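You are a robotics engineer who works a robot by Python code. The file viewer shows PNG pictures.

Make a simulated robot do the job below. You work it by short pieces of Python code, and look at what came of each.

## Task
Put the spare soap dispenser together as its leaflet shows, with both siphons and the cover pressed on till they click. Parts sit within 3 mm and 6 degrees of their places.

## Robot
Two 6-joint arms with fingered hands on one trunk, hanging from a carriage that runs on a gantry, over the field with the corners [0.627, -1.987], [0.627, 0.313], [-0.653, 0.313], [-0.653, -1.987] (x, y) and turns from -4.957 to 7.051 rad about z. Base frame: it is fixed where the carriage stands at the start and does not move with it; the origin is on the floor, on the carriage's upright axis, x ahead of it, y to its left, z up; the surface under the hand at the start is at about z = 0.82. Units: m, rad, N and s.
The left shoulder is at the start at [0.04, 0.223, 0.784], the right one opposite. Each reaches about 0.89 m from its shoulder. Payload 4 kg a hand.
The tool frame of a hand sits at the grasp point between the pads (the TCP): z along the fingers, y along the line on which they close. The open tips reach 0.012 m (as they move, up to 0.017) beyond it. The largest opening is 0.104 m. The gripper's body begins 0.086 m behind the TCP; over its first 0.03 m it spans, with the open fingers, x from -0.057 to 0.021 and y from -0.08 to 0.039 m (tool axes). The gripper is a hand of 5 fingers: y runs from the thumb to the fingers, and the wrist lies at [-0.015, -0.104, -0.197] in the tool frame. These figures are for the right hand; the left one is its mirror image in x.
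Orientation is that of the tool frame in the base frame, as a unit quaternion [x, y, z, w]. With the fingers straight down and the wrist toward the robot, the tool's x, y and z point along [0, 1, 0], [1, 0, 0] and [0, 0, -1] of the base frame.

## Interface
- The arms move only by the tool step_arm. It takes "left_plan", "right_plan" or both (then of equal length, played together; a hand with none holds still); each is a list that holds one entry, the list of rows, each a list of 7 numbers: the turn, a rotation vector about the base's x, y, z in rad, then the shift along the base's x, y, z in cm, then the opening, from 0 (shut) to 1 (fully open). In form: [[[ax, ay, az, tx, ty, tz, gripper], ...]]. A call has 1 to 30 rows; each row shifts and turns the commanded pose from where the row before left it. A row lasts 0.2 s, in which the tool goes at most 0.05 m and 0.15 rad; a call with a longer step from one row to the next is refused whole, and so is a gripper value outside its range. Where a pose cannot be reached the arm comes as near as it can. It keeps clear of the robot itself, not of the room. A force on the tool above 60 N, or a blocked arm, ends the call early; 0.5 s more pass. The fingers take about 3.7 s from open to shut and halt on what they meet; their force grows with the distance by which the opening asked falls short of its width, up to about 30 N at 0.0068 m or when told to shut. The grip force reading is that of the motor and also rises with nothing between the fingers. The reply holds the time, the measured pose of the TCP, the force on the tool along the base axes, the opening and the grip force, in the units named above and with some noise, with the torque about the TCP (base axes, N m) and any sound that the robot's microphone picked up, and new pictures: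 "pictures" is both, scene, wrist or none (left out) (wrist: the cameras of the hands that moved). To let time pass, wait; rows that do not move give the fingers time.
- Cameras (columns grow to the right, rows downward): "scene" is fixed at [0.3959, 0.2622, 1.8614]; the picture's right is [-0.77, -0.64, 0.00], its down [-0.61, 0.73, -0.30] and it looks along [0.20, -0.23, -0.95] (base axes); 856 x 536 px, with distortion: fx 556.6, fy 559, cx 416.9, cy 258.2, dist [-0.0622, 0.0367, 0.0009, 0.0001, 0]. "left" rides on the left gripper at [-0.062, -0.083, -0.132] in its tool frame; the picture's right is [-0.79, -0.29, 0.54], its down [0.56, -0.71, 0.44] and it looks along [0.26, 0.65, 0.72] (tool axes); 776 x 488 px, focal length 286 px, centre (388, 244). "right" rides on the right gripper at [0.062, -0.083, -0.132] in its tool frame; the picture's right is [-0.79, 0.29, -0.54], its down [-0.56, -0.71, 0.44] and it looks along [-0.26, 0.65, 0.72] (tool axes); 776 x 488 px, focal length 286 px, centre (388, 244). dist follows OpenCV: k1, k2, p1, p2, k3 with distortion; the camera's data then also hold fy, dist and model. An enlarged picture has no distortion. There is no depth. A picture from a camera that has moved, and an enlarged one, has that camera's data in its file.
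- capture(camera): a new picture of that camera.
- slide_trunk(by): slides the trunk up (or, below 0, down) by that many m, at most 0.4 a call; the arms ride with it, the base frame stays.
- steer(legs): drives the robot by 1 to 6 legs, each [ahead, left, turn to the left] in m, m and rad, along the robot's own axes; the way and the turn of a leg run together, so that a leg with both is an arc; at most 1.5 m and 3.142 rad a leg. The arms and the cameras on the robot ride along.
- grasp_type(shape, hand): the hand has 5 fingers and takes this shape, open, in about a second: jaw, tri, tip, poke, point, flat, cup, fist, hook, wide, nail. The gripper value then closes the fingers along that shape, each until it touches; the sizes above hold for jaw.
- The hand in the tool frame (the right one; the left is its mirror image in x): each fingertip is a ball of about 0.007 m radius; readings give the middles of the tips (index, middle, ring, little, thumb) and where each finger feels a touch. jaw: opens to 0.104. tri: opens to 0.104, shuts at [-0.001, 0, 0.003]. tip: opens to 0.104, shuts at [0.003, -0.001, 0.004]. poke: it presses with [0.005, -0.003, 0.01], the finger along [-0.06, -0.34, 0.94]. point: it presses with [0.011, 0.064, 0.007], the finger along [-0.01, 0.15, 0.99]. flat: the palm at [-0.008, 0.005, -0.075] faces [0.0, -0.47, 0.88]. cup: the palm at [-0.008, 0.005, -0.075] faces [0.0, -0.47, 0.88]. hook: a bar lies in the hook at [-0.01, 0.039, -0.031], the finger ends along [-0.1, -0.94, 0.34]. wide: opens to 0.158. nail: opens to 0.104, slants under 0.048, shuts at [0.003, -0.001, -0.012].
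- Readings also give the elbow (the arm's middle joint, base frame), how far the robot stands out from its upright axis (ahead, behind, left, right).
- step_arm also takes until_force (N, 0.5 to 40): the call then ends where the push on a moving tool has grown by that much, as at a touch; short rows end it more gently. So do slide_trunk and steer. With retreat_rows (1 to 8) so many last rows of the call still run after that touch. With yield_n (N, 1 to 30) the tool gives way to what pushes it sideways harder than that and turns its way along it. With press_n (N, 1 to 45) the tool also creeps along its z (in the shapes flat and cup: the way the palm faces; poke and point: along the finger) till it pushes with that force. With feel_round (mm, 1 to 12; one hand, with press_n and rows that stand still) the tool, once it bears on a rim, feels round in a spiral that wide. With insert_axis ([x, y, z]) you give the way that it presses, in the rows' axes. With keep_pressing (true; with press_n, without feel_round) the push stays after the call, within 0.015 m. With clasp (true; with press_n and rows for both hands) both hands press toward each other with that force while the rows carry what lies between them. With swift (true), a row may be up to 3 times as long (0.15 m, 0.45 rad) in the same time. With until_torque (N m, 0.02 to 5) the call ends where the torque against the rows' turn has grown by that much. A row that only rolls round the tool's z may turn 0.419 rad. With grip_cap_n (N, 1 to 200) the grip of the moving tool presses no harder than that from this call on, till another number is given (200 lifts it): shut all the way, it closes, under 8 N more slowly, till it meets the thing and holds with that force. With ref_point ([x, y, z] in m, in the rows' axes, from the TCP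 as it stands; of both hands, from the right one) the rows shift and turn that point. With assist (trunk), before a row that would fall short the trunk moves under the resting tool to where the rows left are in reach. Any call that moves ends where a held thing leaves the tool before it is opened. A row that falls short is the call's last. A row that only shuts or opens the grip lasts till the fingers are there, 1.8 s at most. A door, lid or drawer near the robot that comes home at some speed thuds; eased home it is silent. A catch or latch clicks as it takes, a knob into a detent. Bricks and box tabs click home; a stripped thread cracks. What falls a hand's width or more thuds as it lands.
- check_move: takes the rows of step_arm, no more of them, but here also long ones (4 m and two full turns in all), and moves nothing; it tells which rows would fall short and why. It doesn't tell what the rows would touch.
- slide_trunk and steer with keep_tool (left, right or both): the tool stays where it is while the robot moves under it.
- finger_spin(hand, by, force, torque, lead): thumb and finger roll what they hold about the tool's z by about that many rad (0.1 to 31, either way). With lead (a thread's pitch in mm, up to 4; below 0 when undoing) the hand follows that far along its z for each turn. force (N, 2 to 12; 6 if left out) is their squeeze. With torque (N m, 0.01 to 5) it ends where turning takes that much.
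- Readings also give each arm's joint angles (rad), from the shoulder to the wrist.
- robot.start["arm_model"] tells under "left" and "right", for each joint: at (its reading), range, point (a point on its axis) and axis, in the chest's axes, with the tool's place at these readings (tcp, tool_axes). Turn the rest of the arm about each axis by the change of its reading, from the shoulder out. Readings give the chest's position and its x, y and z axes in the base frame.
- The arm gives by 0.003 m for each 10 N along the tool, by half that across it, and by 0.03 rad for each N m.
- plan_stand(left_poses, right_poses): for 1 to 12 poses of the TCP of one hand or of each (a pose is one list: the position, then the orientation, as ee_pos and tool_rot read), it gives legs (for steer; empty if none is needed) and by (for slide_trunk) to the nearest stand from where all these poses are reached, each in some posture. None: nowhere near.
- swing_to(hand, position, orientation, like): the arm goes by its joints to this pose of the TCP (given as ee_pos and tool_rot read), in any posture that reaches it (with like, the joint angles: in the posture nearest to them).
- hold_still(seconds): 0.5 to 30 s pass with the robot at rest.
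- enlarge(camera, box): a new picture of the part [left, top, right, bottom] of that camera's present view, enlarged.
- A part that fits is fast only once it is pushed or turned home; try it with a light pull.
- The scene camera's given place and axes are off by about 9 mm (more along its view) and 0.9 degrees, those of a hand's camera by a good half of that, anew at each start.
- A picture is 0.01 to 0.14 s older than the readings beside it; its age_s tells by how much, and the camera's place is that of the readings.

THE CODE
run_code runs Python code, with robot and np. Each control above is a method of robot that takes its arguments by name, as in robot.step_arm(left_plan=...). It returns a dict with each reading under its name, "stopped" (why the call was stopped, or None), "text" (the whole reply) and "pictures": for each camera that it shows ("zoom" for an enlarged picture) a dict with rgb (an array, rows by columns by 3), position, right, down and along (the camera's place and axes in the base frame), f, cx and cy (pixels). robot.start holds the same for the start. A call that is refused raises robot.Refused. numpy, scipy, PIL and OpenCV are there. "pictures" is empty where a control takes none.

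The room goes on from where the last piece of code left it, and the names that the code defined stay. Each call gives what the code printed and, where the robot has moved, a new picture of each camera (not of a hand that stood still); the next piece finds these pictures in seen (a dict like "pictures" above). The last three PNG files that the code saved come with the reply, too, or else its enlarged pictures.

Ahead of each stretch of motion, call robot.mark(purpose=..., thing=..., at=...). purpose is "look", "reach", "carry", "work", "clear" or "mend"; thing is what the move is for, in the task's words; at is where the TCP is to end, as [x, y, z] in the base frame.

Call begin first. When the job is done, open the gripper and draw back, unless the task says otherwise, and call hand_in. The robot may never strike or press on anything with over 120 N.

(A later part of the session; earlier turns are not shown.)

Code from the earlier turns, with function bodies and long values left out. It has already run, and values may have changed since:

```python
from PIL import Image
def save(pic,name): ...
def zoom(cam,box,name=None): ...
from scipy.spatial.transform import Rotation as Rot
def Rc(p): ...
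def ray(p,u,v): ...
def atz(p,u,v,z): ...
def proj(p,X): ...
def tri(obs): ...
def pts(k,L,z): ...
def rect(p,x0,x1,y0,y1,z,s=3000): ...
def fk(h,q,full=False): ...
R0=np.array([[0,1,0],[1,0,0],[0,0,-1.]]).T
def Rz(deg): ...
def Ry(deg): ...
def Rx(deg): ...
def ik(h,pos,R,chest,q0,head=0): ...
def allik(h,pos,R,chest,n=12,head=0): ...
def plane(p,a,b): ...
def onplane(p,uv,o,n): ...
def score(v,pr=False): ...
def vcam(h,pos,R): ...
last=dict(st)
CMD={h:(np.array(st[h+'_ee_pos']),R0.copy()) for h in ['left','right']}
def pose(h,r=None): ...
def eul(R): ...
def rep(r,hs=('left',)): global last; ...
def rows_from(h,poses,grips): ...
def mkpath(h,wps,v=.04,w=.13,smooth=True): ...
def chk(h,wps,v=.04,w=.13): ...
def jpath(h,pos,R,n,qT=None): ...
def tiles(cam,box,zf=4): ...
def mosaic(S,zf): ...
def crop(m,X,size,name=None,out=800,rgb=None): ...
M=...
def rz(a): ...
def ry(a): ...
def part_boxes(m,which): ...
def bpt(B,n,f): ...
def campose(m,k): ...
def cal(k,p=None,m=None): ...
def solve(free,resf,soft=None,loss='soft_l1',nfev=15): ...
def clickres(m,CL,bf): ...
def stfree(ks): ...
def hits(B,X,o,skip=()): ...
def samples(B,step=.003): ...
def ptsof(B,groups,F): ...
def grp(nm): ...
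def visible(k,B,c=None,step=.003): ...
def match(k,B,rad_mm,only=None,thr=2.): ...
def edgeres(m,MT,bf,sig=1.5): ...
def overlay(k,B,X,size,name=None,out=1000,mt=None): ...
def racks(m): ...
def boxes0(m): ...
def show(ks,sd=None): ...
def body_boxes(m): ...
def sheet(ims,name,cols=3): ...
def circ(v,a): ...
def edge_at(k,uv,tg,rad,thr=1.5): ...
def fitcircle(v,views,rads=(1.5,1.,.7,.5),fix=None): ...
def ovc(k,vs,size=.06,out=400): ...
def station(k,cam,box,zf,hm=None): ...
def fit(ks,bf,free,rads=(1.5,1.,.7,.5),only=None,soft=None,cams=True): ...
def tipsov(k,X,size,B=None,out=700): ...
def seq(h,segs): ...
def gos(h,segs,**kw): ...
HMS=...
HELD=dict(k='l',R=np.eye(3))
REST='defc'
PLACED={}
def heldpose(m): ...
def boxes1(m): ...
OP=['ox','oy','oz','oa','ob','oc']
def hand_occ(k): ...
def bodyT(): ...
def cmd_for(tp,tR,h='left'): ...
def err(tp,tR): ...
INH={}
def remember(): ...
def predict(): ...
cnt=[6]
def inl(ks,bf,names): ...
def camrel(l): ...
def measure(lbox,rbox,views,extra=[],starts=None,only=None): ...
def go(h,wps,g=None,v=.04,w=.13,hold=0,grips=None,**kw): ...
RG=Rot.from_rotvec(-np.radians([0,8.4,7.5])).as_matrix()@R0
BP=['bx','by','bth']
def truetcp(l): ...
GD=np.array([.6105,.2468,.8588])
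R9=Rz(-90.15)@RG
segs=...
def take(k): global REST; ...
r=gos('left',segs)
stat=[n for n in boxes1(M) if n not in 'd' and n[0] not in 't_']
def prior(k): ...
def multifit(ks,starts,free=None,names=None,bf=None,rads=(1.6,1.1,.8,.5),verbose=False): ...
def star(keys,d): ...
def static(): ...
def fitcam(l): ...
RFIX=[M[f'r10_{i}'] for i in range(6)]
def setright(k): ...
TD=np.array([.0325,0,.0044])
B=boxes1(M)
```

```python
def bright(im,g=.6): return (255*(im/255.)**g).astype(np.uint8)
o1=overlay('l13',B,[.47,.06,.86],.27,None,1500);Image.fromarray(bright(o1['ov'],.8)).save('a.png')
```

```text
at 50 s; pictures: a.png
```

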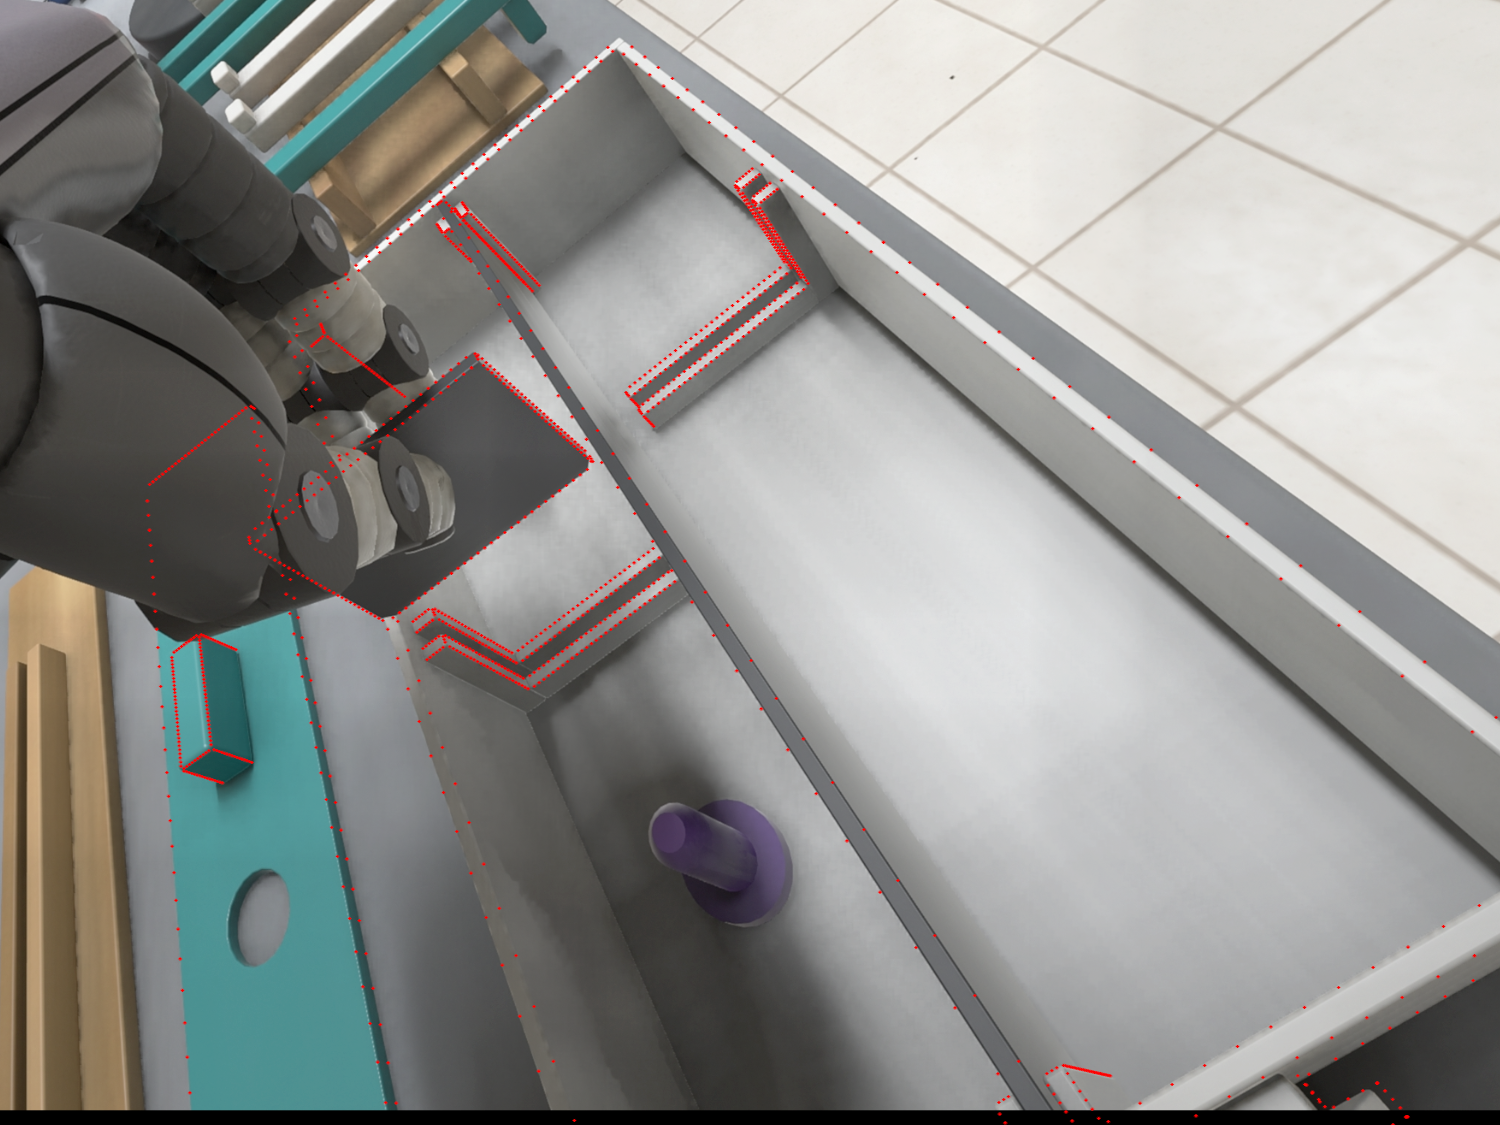

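```python
ims=[]
bo,bR=bodyT()
for X,s in [([-.061,.108,.049],.03),([-.061,-.108,.049],.04),([.056,0,.044],.025),([-.056,-.04,.044],.03),([-.004,-.04,.011],.03),([.004,.1,.047],.03)]:
    ims.append(bright(overlay('l13',B,bo+bR@X,s,None,500)['ov'],.8))
sheet(ims,'a.png',3)
t=match('l13',B,1.5,static());r_=edgeres(M,[t],boxes1,1)
for e in np.unique(t['eid']):
    v=r_[t['eid']==e]
    if len(v)>8: print(e,len(v),np.percentile(v,[20,50,80]).round(1))
```

```text
c100 16 [-0.1 -0.   0.2]
c101 16 [0.2 0.4 0.6]
c111 17 [0.2 0.3 0.4]
gbm210 11 [-2.6 -2.4  0.8]
gbm211 11 [0.2 0.3 0.4]
gbp210 11 [0.5 0.5 0.5]
gbp211 11 [0.1 0.1 0.2]
gdm200 11 [1.1 1.4 1.4]
gdm201 11 [-0.5 -0.2  0.2]
gdp200 11 [-0.   0.1  0.2]
gdp201 11 [-0.7 -0.4 -0.3]
gmm201 13 [0.1 0.2 0.4]
gmm211 13 [0.6 0.7 0.9]
gpm200 13 [0.8 0.9 3.4]
l101 30 [1.6 2.  2.2]
l111 30 [1.3 1.4 1.5]
l200 15 [-0.2  0.7  0.8]
rbm001 16 [-0.3 -0.1  0.1]
rbm011 16 [-0.3 -0.2 -0.2]
rbp001 16 [-0.5 -0.5 -0.4]
rbp011 16 [-0.2 -0.2 -0.1]
rdm011 14 [-0.4 -0.2 -0.1]
rdp001 14 [-0.7 -0.5 -0.5]
rdp011 14 [-0.5 -0.4 -0.1]
wxm101 30 [-0.8 -0.3 -0.2]
wxm111 30 [-0.4 -0.3 -0. ]
wxp111 11 [-1.1 -0.2 -0.1]
wym001 22 [-0.6 -0.5 -0.3]
wym011 22 [0.2 0.3 0.4]
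wyp001 13 [-2.   5.1  5.6]
wyp010 10 [1.9 2.  2.1]
wyp011 12 [-0.7 -0.4 -0.3]
at 50 s; pictures: a.png
```

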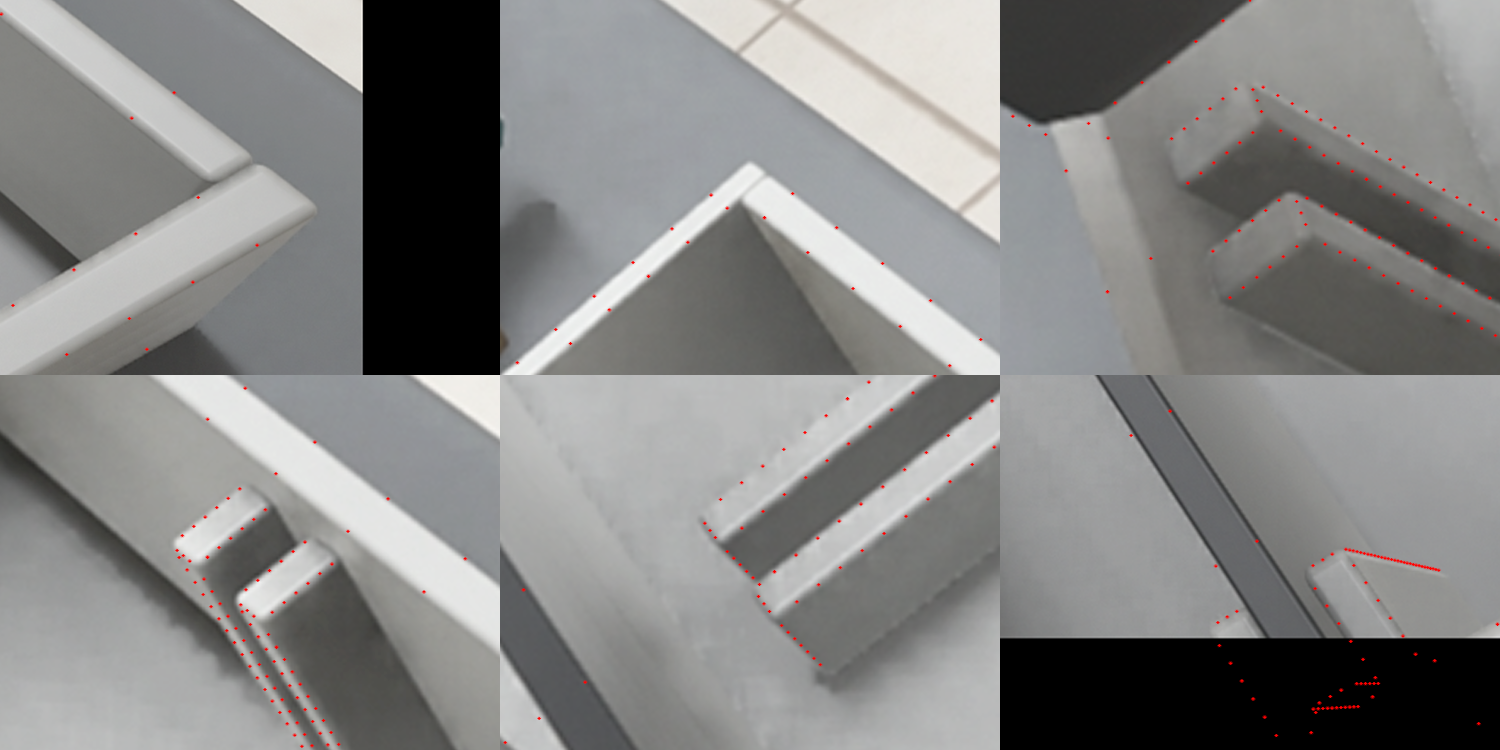

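```python
sv=dict(M);fit(['l13','r13'],boxes1,OP+['dH','dL'],(.9,.7,.5),cams=False,only=['d']);err(TD,Rz(-90));M.update(sv)
PLACED['l']=(np.array([.0038,0,.0044]),)+PLACED['l'][1:]
INH['cam']=camrel('l13')
def measure(lbox,rbox,views,starts=None,body=True):
    cnt[0]+=1;l,r_=f'l{cnt[0]}',f'r{cnt[0]}'
    station(l,'left',lbox,4,[HMS]);station(r_,'right',rbox,6);hand_occ(r_);setright(r_)
    if HELD['k']: predict()
    if body: multifit([r_],star(BP[:2],.0015),BP,static())
    fitcam(l)
    if HELD['k']:
        if 'cam' in INH:
            o,R=campose(M,l);M.update(zip(OP,[*(o+R@INH['cam'][0]),*Rot.from_matrix(R@INH['cam'][1]@HELD['R'].T).as_rotvec()]))
        multifit([l,r_],starts or [{}])
        fit([l,r_],boxes1,OP+BP,(.7,.5));remember();INH['cam']=camrel(l)
    print('true tcp',truetcp(l)[0],'cmd',CMD['left'][0])
    B=boxes1(M);sheet([bright(overlay(k,B,X,size,None,750)['ov'],.8) for X,size in views for k in (l,r_)],'a.png',2)
    return l,r_
TD=np.array([.0324,0,.0044])
r=go('left',[cmd_for(TD+[0,0,.0475],Rz(-90)),cmd_for(TD+[0,0,.042],Rz(-90))],v=.003,until_force=3)
LB=[250,130,760,488];RB=[90,150,330,355]
measure(LB,RB,[([.508,.033,.868],.1)]);err(TD,Rz(-90))
```

```text
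fit [('l13', 56, 0.18), ('r13', 47, 0.74)]
ox=507.38(0.06) oy=33.38(0.05) oz=877.58(0.06) oa=37.85(2.98) ob=5.82(1.88) oc=-23.37(3.02) dH=38.93(0.12) dL=26.36(0.04)
ERR mm [-0.74 -0.04 53.07] deg [ 2.17  0.34 -1.07]
t 51.6 stopped None []
  left [0.5068 0.0357 0.8965] eul [-96.7   -0.18 -10.7 ] F [-0.5, 0.2, 0.3] T [0.02, 0.0, -0.01] w 0.0 ff 30.2 | cmd [0.507  0.0354 0.8963]
  multi ['r14'] [(773, [475.6, 33.5, -4.1])] [773, 773, 773, 773, 618]
  multi ['l14'] [(432, [1.0, 0.7, -0.0])] [432, 432, 432, 432, 303, 300, 151]
fit [('l14', 593, 0.36)]
l14_0=0.81(0.07) l14_1=0.60(0.05) l14_2=-0.00(0.02) l14_3=-0.36(0.23) l14_4=0.66(0.29) l14_5=0.17(0.21)
  multi ['l14', 'r14'] [(69, [508.7, 34.3, 866.2, 1.2, -0.0, -10.8])] [69]
fit [('l14', 647, 0.35), ('r14', 988, 0.27)]
ox=508.97(0.07) oy=34.34(0.07) oz=866.22(0.06) oa=2.99(2.53) ob=-2.33(1.93) oc=-9.58(2.67) bx=475.71(0.04) by=33.51(0.06) bth=-4.31(0.26) l14_0=0.69(0.08) l14_1=0.76(0.08) l14_2=0.00(0.05) l14_3=-0.01(0.28) l14_4=0.99(0.32) l14_5=0.00(0.28) r14_0=0.50(0.14) r14_1=1.07(0.16) r14_2=-0.85(0.12) r14_3=-0.30(0.29) r14_4=0.42(0.30) r14_5=-0.45(0.25)
in hand [ 1.5651 -4.5023 30.0157] [-0.7316 10.8518  6.0986]
true tcp [0.5068 0.0365 0.8963] cmd [0.507  0.0354 0.8963]
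ERR mm [ 0.86  0.98 41.71] deg [ 0.17 -0.13 -0.3 ]
at 52 s; pictures: scene, left, a.png
```

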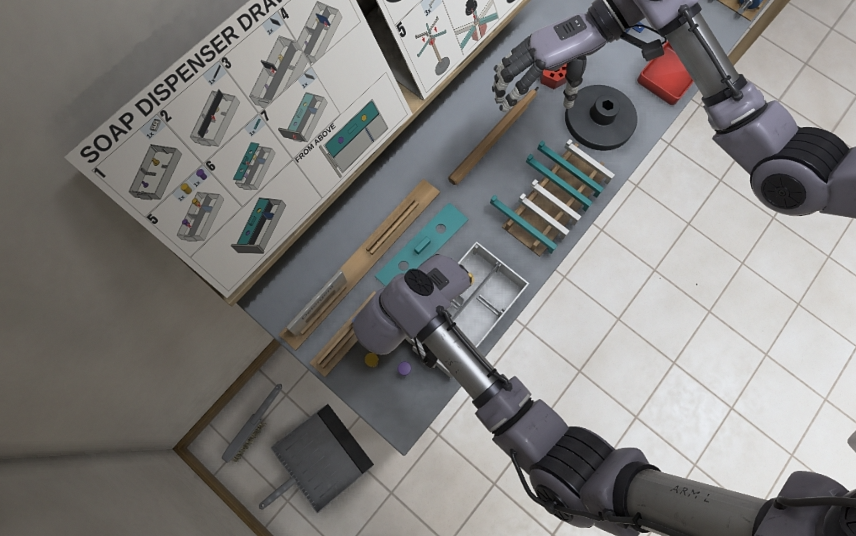

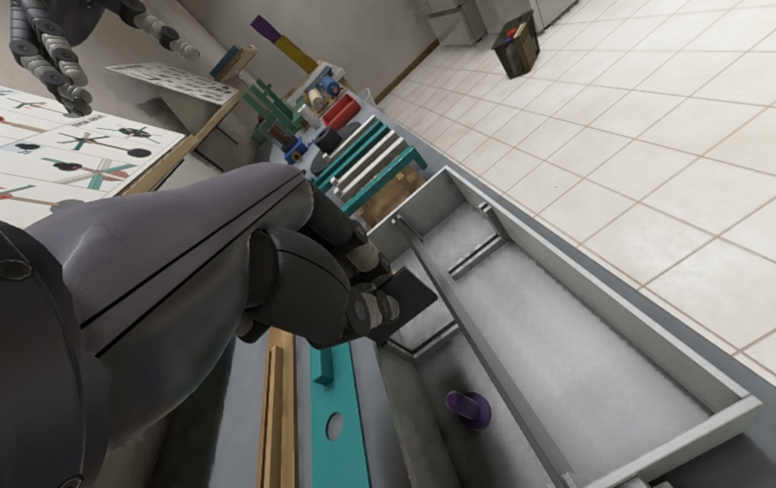

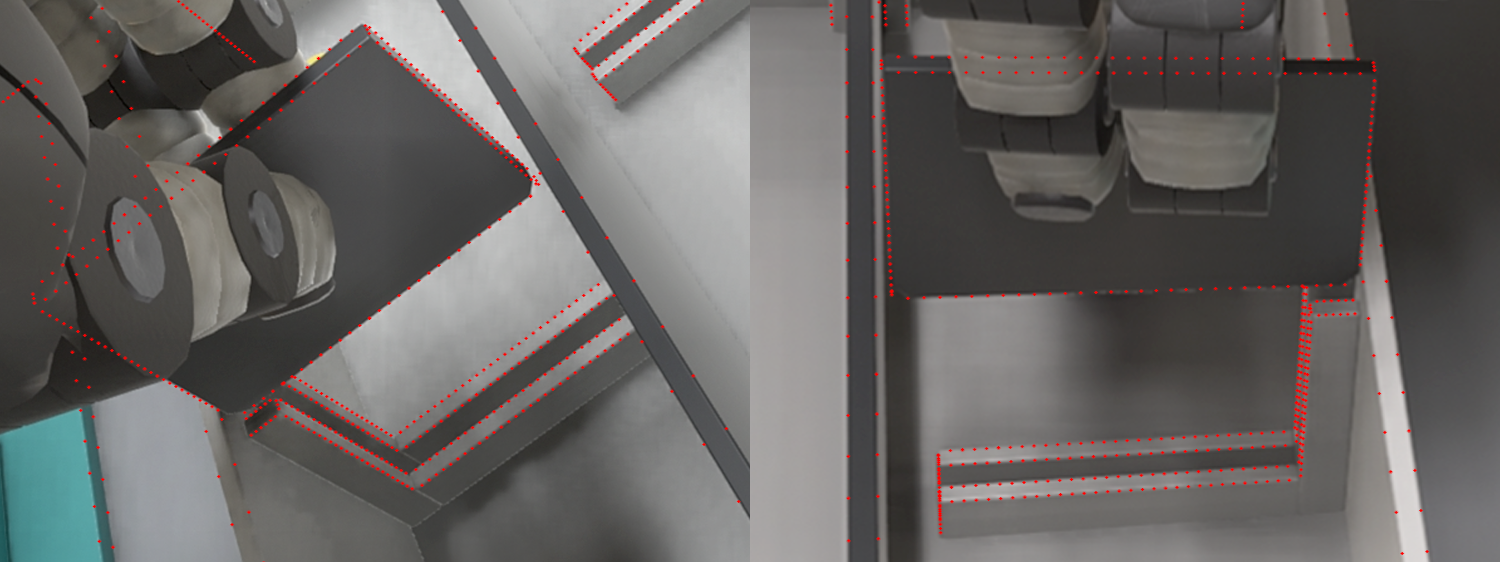

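```python
p,R=CMD['left'];d=np.array([-.0006,-.0007,0])
r=gos('left',[(p+d+[0,0,-.0003],R,.002),(p+d+[0,0,-.005],R,.0015),(p+d+[0,0,-.033],R,.004),(p+d+[0,0,-.0435],R,.002)],until_force=3)
measure(LB,RB,[([.508,.033,.858],.1)]);err(TD,Rz(-90))
```

```text
t 55.9 stopped stopped in row 18 (left hand): the force on the tool changed by as much as was asked; the commanded pose now lies on the row's line, as far along as the tool got []
  left [0.5061 0.0349 0.8558] eul [-96.7   -0.18 -10.7 ] F [-0.7, 0.2, 1.8] T [0.02, 0.01, 0.0] w 0.0 ff 30.1 | cmd [0.5064 0.0347 0.8558]
  multi ['r15'] [(708, [475.9, 33.5, -4.2])] [708, 707, 707, 707, 570]
  multi ['l15'] [(262, [0.2, 0.7, 0.7])] [262, 262, 262, 261, 178, 125, 120]
fit [('l15', 476, 0.52)]
l15_0=0.11(0.05) l15_1=0.39(0.03) l15_2=0.68(0.02) l15_3=-1.33(0.19) l15_4=0.70(0.23) l15_5=0.91(0.19)
  multi ['l15', 'r15'] [(20, [509.3, 33.6, 824.9, 7.5, -6.9, -7.7])] [20]
fit [('l15', 485, 0.51), ('r15', 884, 0.29)]
ox=509.33(0.11) oy=33.79(0.70) oz=824.86(0.33) oa=7.02(19.13) ob=-5.77(4.90) oc=-7.99(16.19) bx=475.90(0.04) by=33.66(0.06) bth=-4.40(0.28) l15_0=0.11(0.07) l15_1=0.52(0.07) l15_2=0.57(0.05) l15_3=-1.14(0.26) l15_4=0.81(0.29) l15_5=1.00(0.26) r15_0=0.65(0.15) r15_1=0.89(0.17) r15_2=-0.79(0.13) r15_3=-0.69(0.31) r15_4=-0.01(0.31) r15_5=-0.22(0.25)
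in hand [ 2.5687 -4.9896 30.615 ] [-0.5406 11.0949  6.1701]
true tcp [0.5071 0.0356 0.855 ] cmd [0.5064 0.0347 0.8558]
ERR mm [1.02 0.28 0.35] deg [ 0.4  -0.33 -0.21]
at 56 s; pictures: scene, left, a.png
```

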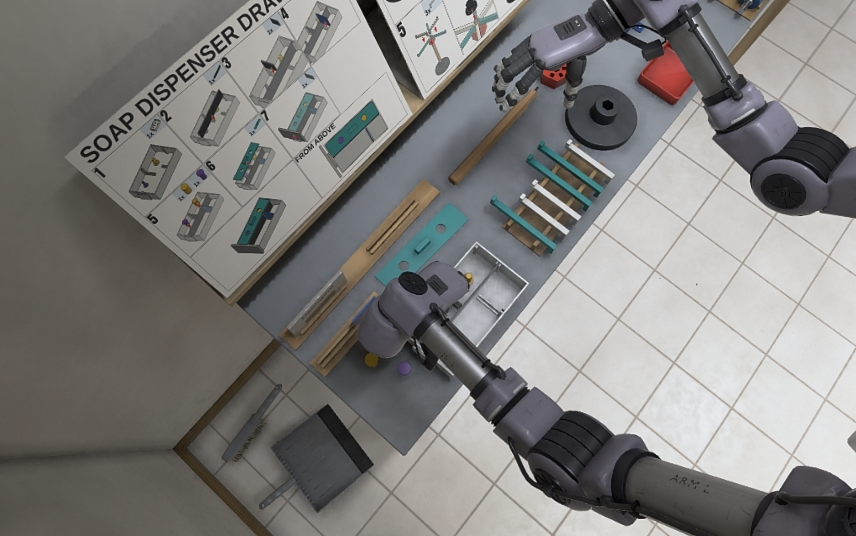

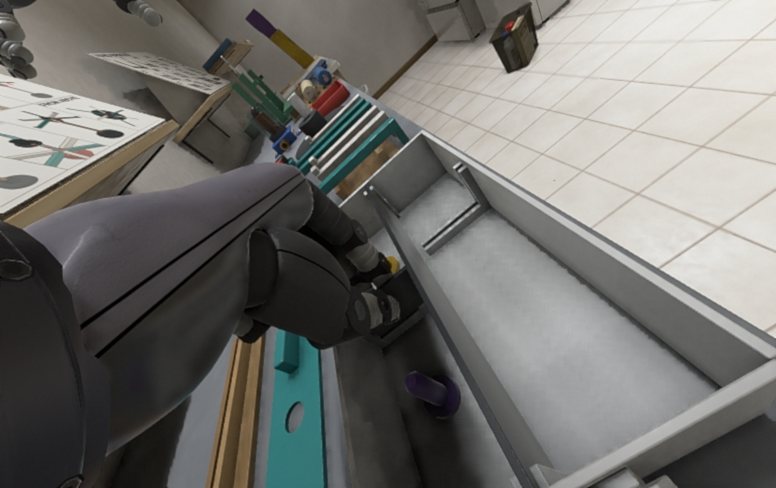

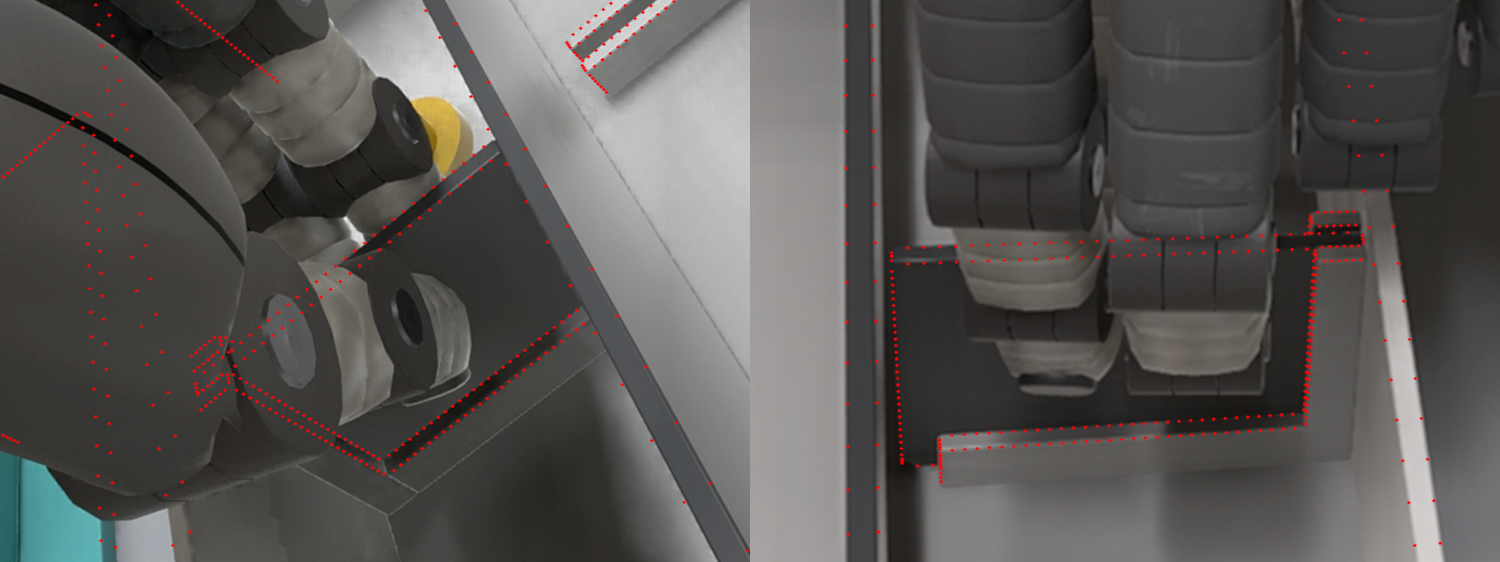

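```python
PLACED['d']=(np.array([.033,0,.0044]),Rz(-90),*part_boxes(M,'d')['d'][2:]);HELD['k']=None;INH.clear()
RG=Rot.from_rotvec(-np.radians([0,9.8,6.6])).as_matrix()@R0
GE=np.array([M['ex']-.0003,M['ey']-.0015,.8738])
robot.mark(purpose='clear',thing='dark short divider',at=[.506,.035,.895])
r=go('left',[],g=.15,hold=1)
p,R=CMD['left'];r=gos('left',[(p+[0,0,.04],R,.014)])
robot.mark(purpose='reach',thing='blue divider',at=GE.tolist())
r=gos('left',[([.52,.05,.918],Rz(-80)@RG,.03),([.595,.14,.918],Rz(-8)@RG,.04),([GE[0],GE[1],.901],RG,.015)],g=.2)
cnt[0]+=1;l=f'l{cnt[0]}';station(l,'left',[200,100,776,488],3);fitcam(l);print(truetcp(l)[0],CMD['left'][0])
overlay(l,boxes1(M),[.61,.14,.86],.2,'a.png')
```

```text
t 57.4 stopped None []
  left [0.5061 0.0348 0.8555] eul [-96.7   -0.18 -10.7 ] F [-0.7, 0.2, 0.3] T [0.02, -0.03, 0.03] w 0.0155 ff 0.0 | cmd [0.5064 0.0347 0.8558]
t 58.5 stopped None []
  left [0.507  0.0345 0.8954] eul [-96.58  -0.2  -10.59] F [-0.4, 1.0, 0.5] T [-0.01, -0.01, 0.01] w 0.0155 ff 0.0 | cmd [0.5064 0.0347 0.8958]
t 61.8 stopped None []
  left [0.611  0.1556 0.9023] eul [-7.05 -9.88 -0.61] F [0.3, 0.0, -0.4] T [0.01, -0.03, 0.02] w 0.0199 ff 0.1 | cmd [0.6109 0.1562 0.901 ]
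  multi ['l16'] [(234, [2.0, 0.4, -0.4])] [234, 234, 146, 121, 112, 90, 54]
fit [('l16', 374, 0.55)]
l16_0=1.51(0.09) l16_1=0.60(0.08) l16_2=-0.24(0.06) l16_3=0.73(0.37) l16_4=2.60(0.47) l16_5=-0.65(0.32)
[0.6118 0.1554 0.9002] [0.6109 0.1562 0.901 ]
at 62 s; pictures: scene, left, a.png
```

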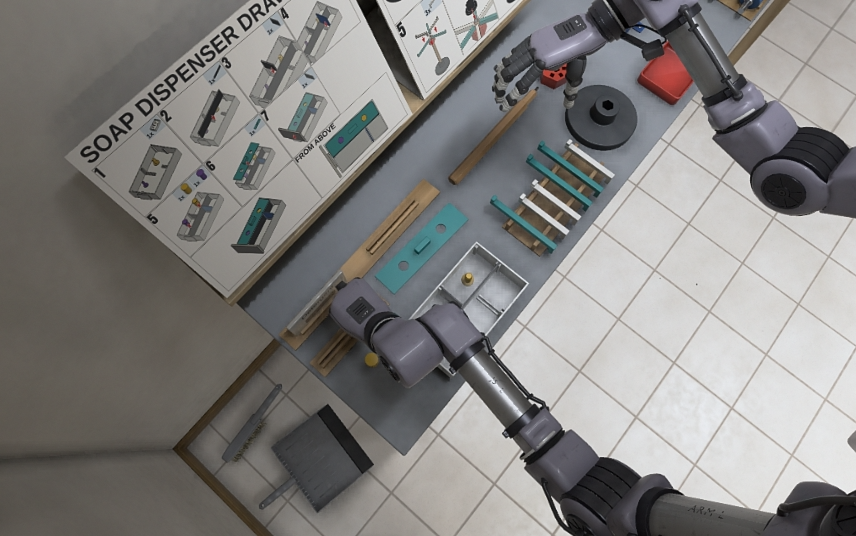

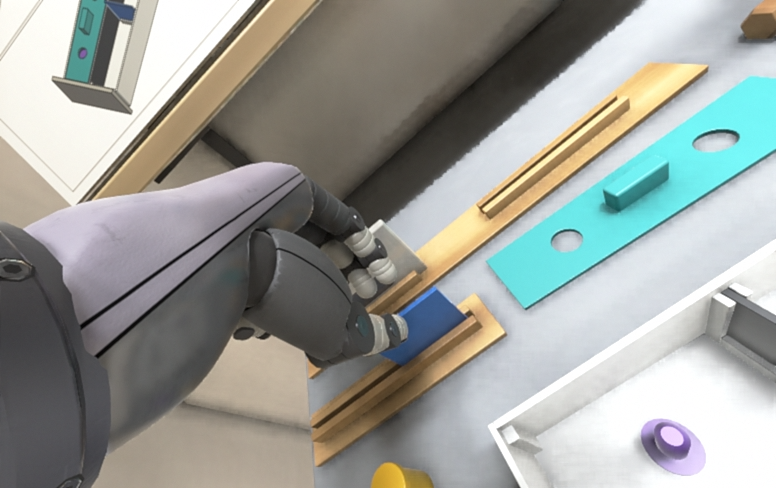

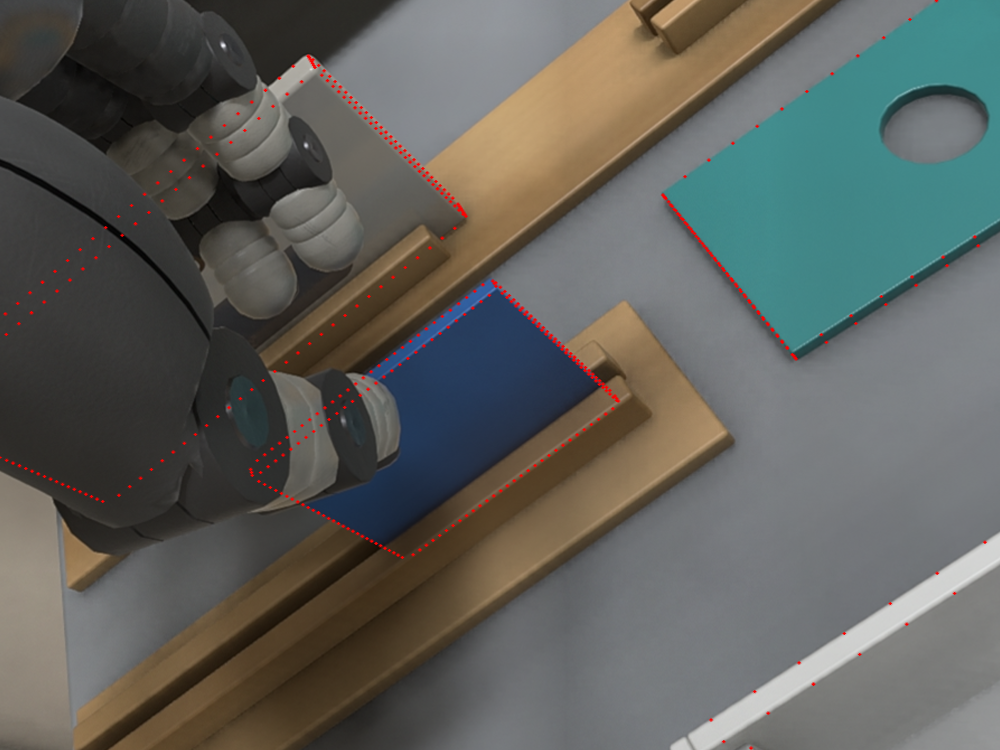

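```python
GE=np.array([.6110,.1565,.8742])
r=go('left',[(GE,RG)],g=.14,v=.01)
r=go('left',[],g=0.,hold=3);print(r['left_fingertips'],r['left_touch'])
assert sum(t is not None for t in r['left_touch'])>=3
R9=Rz(-90.2)@RG
segs=[(GE+[0,0,.02],RG,.007),([.595,.145,.928],Rz(-10)@RG,.02),([.52,.07,.942],Rz(-50)@RG,.03),([.455,.005,.932],Rz(-87)@RG,.03),([.4451,-.0064,.9215],R9,.01)]
robot.mark(purpose='carry',thing='blue divider',at=[.445,-.0064,.872])
take('e');HELD['R']=Rz(-90)
r=gos('left',segs);print(r['left_fingertips'])
TE=np.array([-.02855,-.04005,.0044])
measure(LB,RB,[([.447,-.006,.88],.13)],starts=star(OP[:3],.0015)+star(['oa','oc'],.04)[1:]);err(TE,Rz(-90))
```

```text
t 62.8 stopped None []
  left [0.6112 0.1554 0.8745] eul [ -6.63 -10.05  -0.42] F [-1.2, -0.5, 0.7] T [-0.03, 0.03, 0.0] w 0.0148 ff 0.0 | cmd [0.611  0.1565 0.8742]
t 64.7 stopped None []
  left [0.61   0.1565 0.8739] eul [-6.63 -9.89 -0.41] F [-0.7, -0.3, -0.5] T [-0.06, 0.02, 0.05] w 0.0 ff 30.1 | cmd [0.611  0.1565 0.8742]
[[-0.0058, 0.0074, 0.004], [0.0098, 0.0061, 0.0022], [0.0275, -0.0073, -0.0626], [0.0416, -0.009, -0.0666], [0.0013, -0.0045, 0.0018]] [[-0.0061, 0.004, 0.0034], [0.0111, 0.0016, 0.0026], None, None, [0.0006, -0.0001, 0.0029]]
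in hand [ 0.7577 -7.0343 46.7388] [-0.1704  9.8403  6.4407]
t 68.8 stopped None []
  left [ 0.446  -0.0072  0.9218] eul [-96.74   0.59  -9.97] F [-0.6, 0.2, 0.3] T [-0.01, -0.03, 0.01] w 0.0 ff 29.9 | cmd [ 0.4451 -0.0064  0.9215]
[[-0.0058, 0.0074, 0.004], [0.0098, 0.0061, 0.0022], [0.0274, -0.0045, -0.0659], [0.044, -0.0068, -0.0706], [-0.0009, -0.0044, 0.0038]]
  multi ['r17'] [(626, [475.8, 33.7, -4.4])] [626, 626, 626, 626, 460]
  multi ['l17'] [(284, [0.6, -0.0, -0.3])] [284, 284, 284, 284, 282, 196, 107]
fit [('l17', 416, 0.43)]
l17_0=0.81(0.09) l17_1=0.19(0.10) l17_2=-0.34(0.08) l17_3=0.88(0.45) l17_4=-0.41(0.34) l17_5=0.72(0.25)
  multi ['l17', 'r17'] [(118, [447.6, -7.7, 874.5, 12.7, -8.5, -18.7])] [118, 90, 87, 87, 87, 87, 84, 84, 84, 79, 76]
fit [('l17', 492, 0.38), ('r17', 886, 0.33)]
ox=447.75(0.06) oy=-7.76(0.08) oz=874.55(0.05) oa=12.76(1.38) ob=-8.93(1.01) oc=-18.67(1.63) bx=475.92(0.04) by=33.60(0.06) bth=-4.66(0.31) l17_0=0.56(0.10) l17_1=0.31(0.13) l17_2=-0.31(0.10) l17_3=1.26(0.50) l17_4=0.10(0.37) l17_5=0.32(0.30) r17_0=0.55(0.16) r17_1=0.91(0.17) r17_2=-1.07(0.13) r17_3=-0.61(0.31) r17_4=0.53(0.33) r17_5=-0.77(0.30)
in hand [ 1.3196 -7.8378 46.6157] [ 0.3732 10.7504  5.6656]
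true tcp [ 0.4452 -0.006   0.9208] cmd [ 0.4451 -0.0064  0.9215]
ERR mm [ 0.58 -1.44 50.04] deg [ 0.73 -0.51 -0.8 ]
at 69 s; pictures: scene, left, a.png
```

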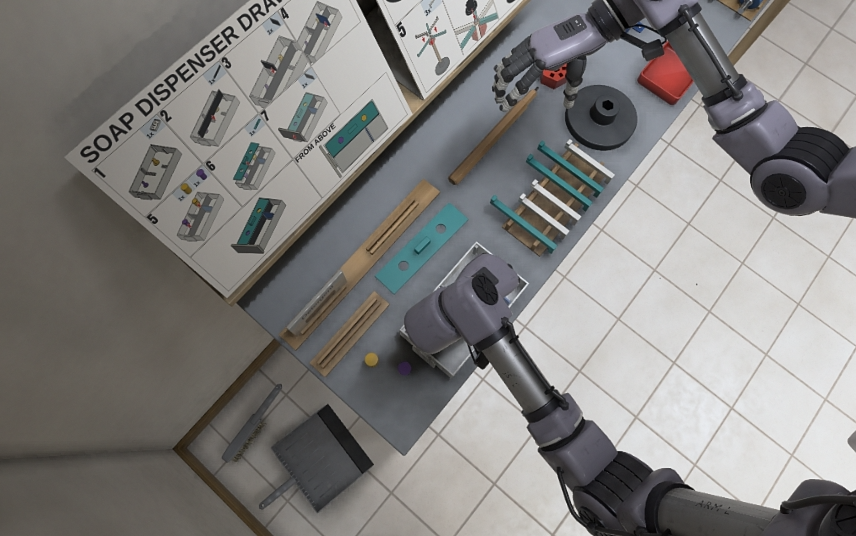

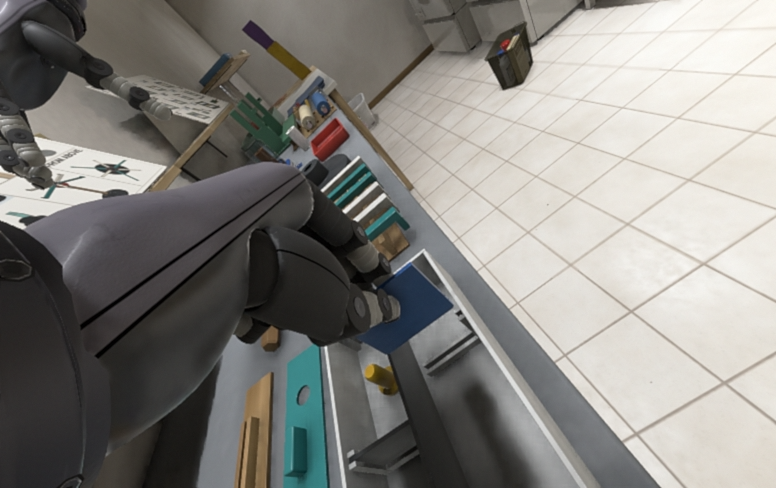

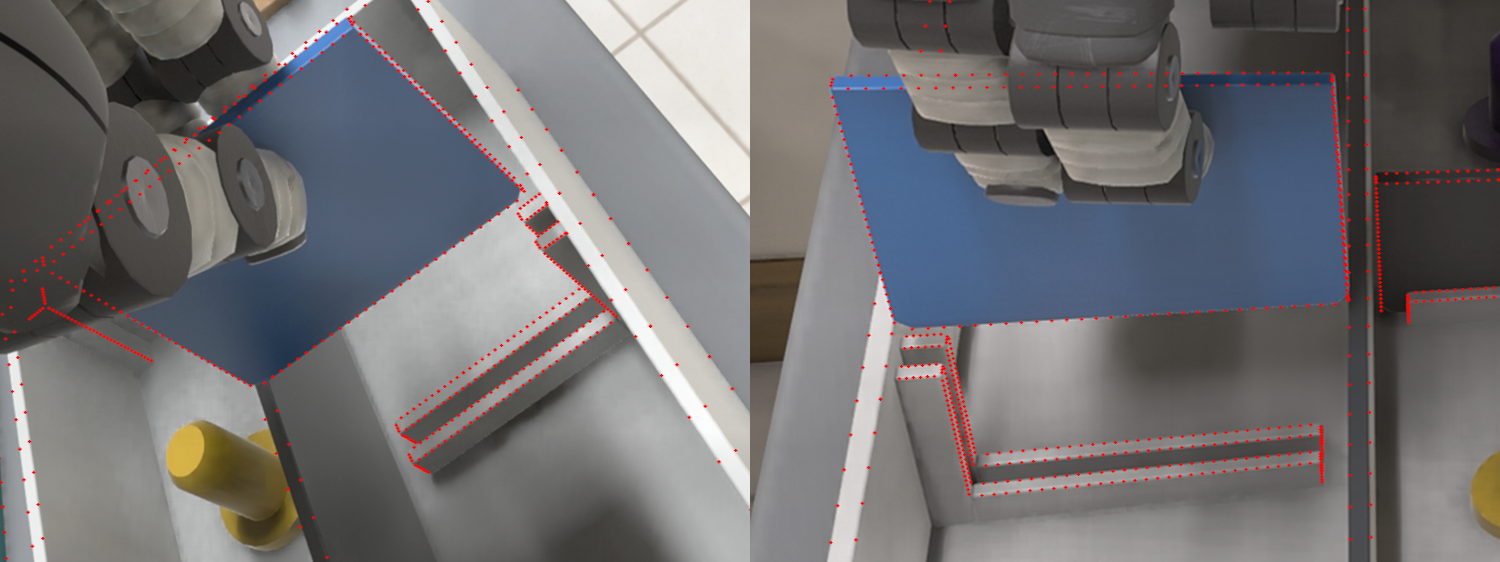

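```python
r=go('left',[cmd_for(TE+[0,0,.047],Rz(-90)),cmd_for(TE+[0,0,.042],Rz(-90))],v=.003,until_force=3)
LB=[250,200,640,488]
measure(LB,RB,[([.447,-.006,.872],.12)]);err(TE,Rz(-90))
```

```text
t 69.9 stopped None []
  left [ 0.4439 -0.005   0.9133] eul [-95.88   1.23 -10.51] F [1.1, 0.1, 0.4] T [-0.03, -0.01, 0.0] w 0.0 ff 30.1 | cmd [ 0.4449 -0.0044  0.9135]
  multi ['r18'] [(547, [475.7, 33.5, -4.3])] [547, 547, 547, 417, 387]
  multi ['l18'] [(234, [-0.4, 1.1, -0.3])] [234, 234, 234, 166, 163, 145, 100]
fit [('l18', 394, 0.43)]
l18_0=-0.20(0.08) l18_1=0.64(0.10) l18_2=0.09(0.08) l18_3=-2.21(0.45) l18_4=0.09(0.33) l18_5=2.15(0.25)
  multi ['l18', 'r18'] [(89, [446.5, -6.0, 867.7, -0.1, 9.9, -9.2])] [89]
fit [('l18', 469, 0.41), ('r18', 882, 0.33)]
ox=446.76(0.06) oy=-5.89(0.08) oz=867.75(0.05) oa=-0.24(1.41) ob=10.38(1.26) oc=-9.85(1.82) bx=475.95(0.04) by=33.59(0.06) bth=-4.46(0.31) l18_0=-0.56(0.10) l18_1=1.10(0.13) l18_2=-0.06(0.10) l18_3=-1.07(0.51) l18_4=0.97(0.36) l18_5=1.77(0.31) r18_0=0.55(0.16) r18_1=0.99(0.17) r18_2=-0.79(0.13) r18_3=-0.32(0.32) r18_4=0.55(0.34) r18_5=-0.46(0.31)
in hand [ 3.045  -7.7926 44.8742] [ 0.0452 10.5237  5.4643]
true tcp [ 0.4445 -0.0037  0.9139] cmd [ 0.4449 -0.0044  0.9135]
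ERR mm [-0.46  0.44 43.24] deg [-0.02  0.59 -0.31]
at 70 s; pictures: scene, left, a.png
```

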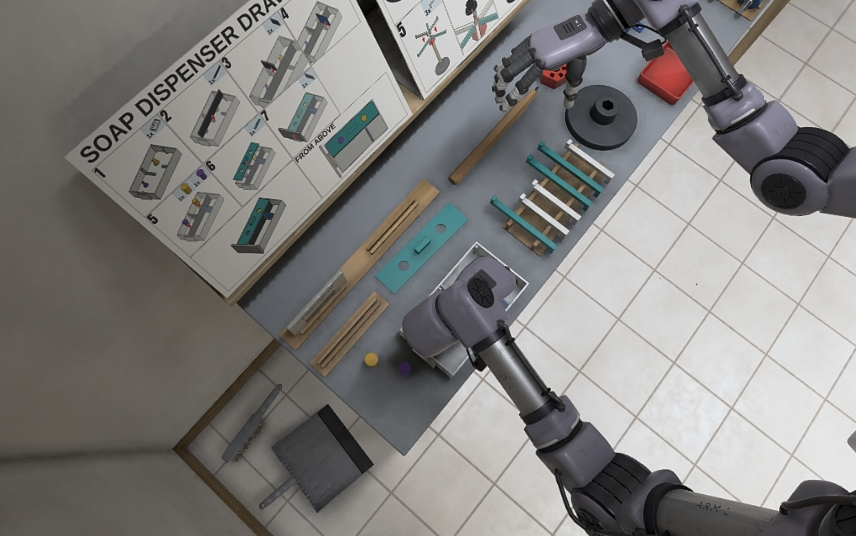

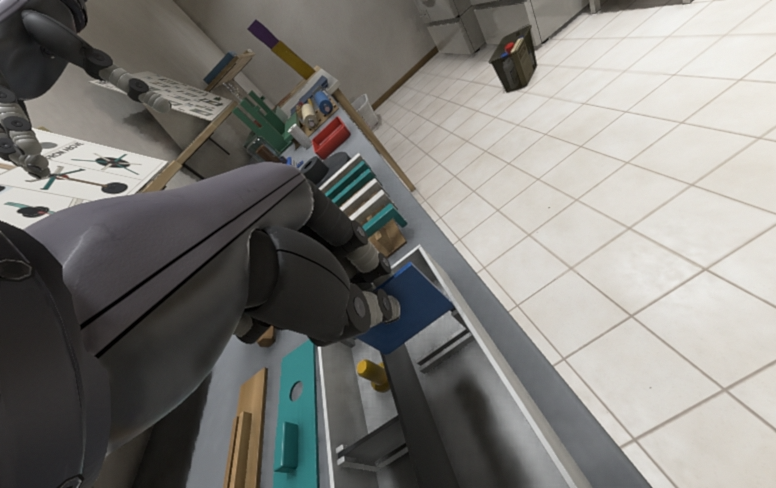

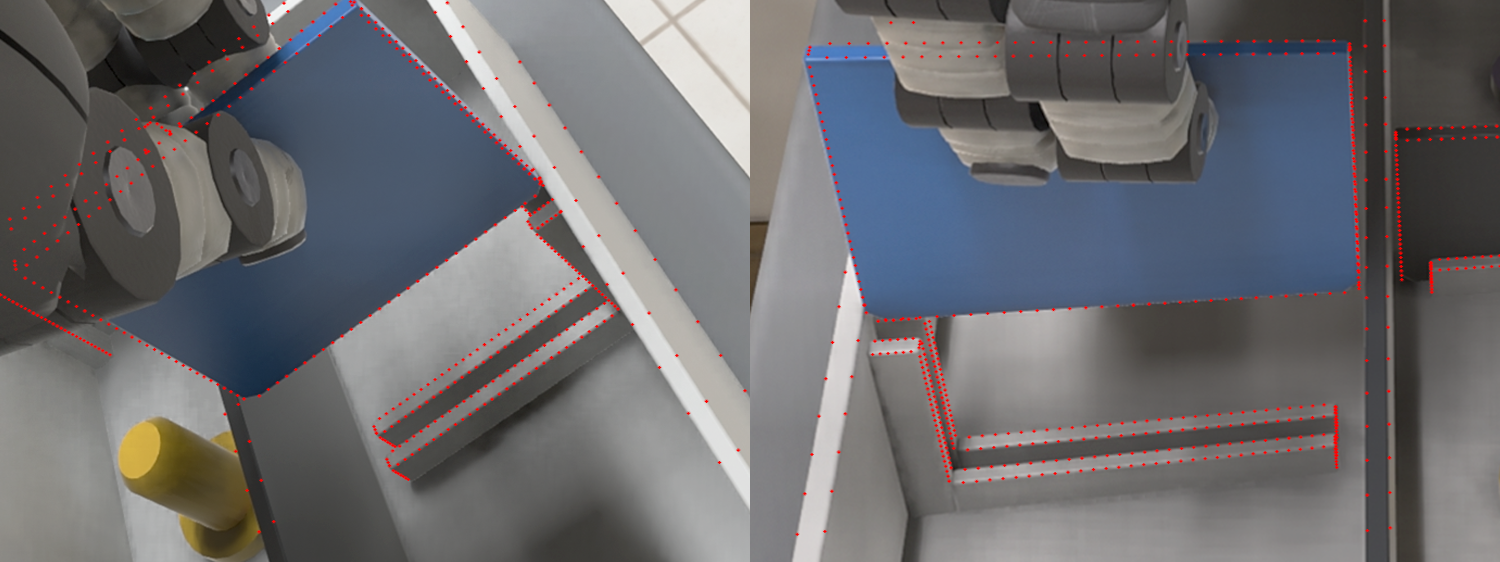

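```python
p,R=CMD['left'];d=np.array([.0002,-.0005,0]);R=Ry(-.3)@Rz(.2)@R
r=gos('left',[(p+d+[0,0,-.001],R,.002),(p+d+[0,0,-.006],R,.0015),(p+d+[0,0,-.034],R,.004),(p+d+[0,0,-.045],R,.002)],until_force=3)
measure(LB,RB,[([.447,-.006,.858],.12)]);err(TE,Rz(-90))
```

```text
t 74.2 stopped stopped in row 18 (left hand): the force on the tool changed by as much as was asked; the commanded pose now lies on the row's line, as far along as the tool got []
  left [ 0.4448 -0.005   0.8714] eul [-96.39   0.59 -10.54] F [0.2, 1.0, 0.4] T [-0.02, 0.03, -0.04] w 0.0 ff 29.3 | cmd [ 0.4451 -0.0049  0.8714]
  multi ['r19'] [(522, [475.8, 33.5, -4.1])] [522, 521, 521, 420, 412]
  multi ['l19'] [(150, [0.4, 0.8, 1.0])] [150, 150, 150, 150, 105, 44, 37]
fit [('l19', 268, 0.49)]
l19_0=0.68(0.08) l19_1=0.71(0.08) l19_2=1.07(0.06) l19_3=-0.62(0.46) l19_4=-0.64(0.38) l19_5=1.73(0.32)
  multi ['l19', 'r19'] [(28, [450.0, -7.8, 824.2, -10.7, -38.0, 21.4])] [28]
fit [('l19', 302, 0.47), ('r19', 685, 0.31)]
ox=449.91(0.37) oy=-7.78(0.30) oz=824.18(0.17) oa=-10.74(5.20) ob=-36.93(6.47) oc=19.84(8.37) bx=475.86(0.05) by=33.53(0.07) bth=-4.27(0.34) l19_0=0.67(0.09) l19_1=0.78(0.12) l19_2=1.01(0.09) l19_3=-0.45(0.49) l19_4=-0.54(0.42) l19_5=1.78(0.36) r19_0=-0.32(0.20) r19_1=0.87(0.20) r19_2=-1.26(0.15) r19_3=-0.07(0.35) r19_4=2.08(0.42) r19_5=-1.57(0.37)
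in hand [ 4.8989 -6.4899 46.8767] [ 2.2469 10.0692  7.3674]
true tcp [ 0.4454 -0.0042  0.871 ] cmd [ 0.4451 -0.0049  0.8714]
ERR mm [ 2.77 -1.37 -0.33] deg [-0.61 -2.12  1.38]
at 74 s; pictures: scene, left, a.png
```

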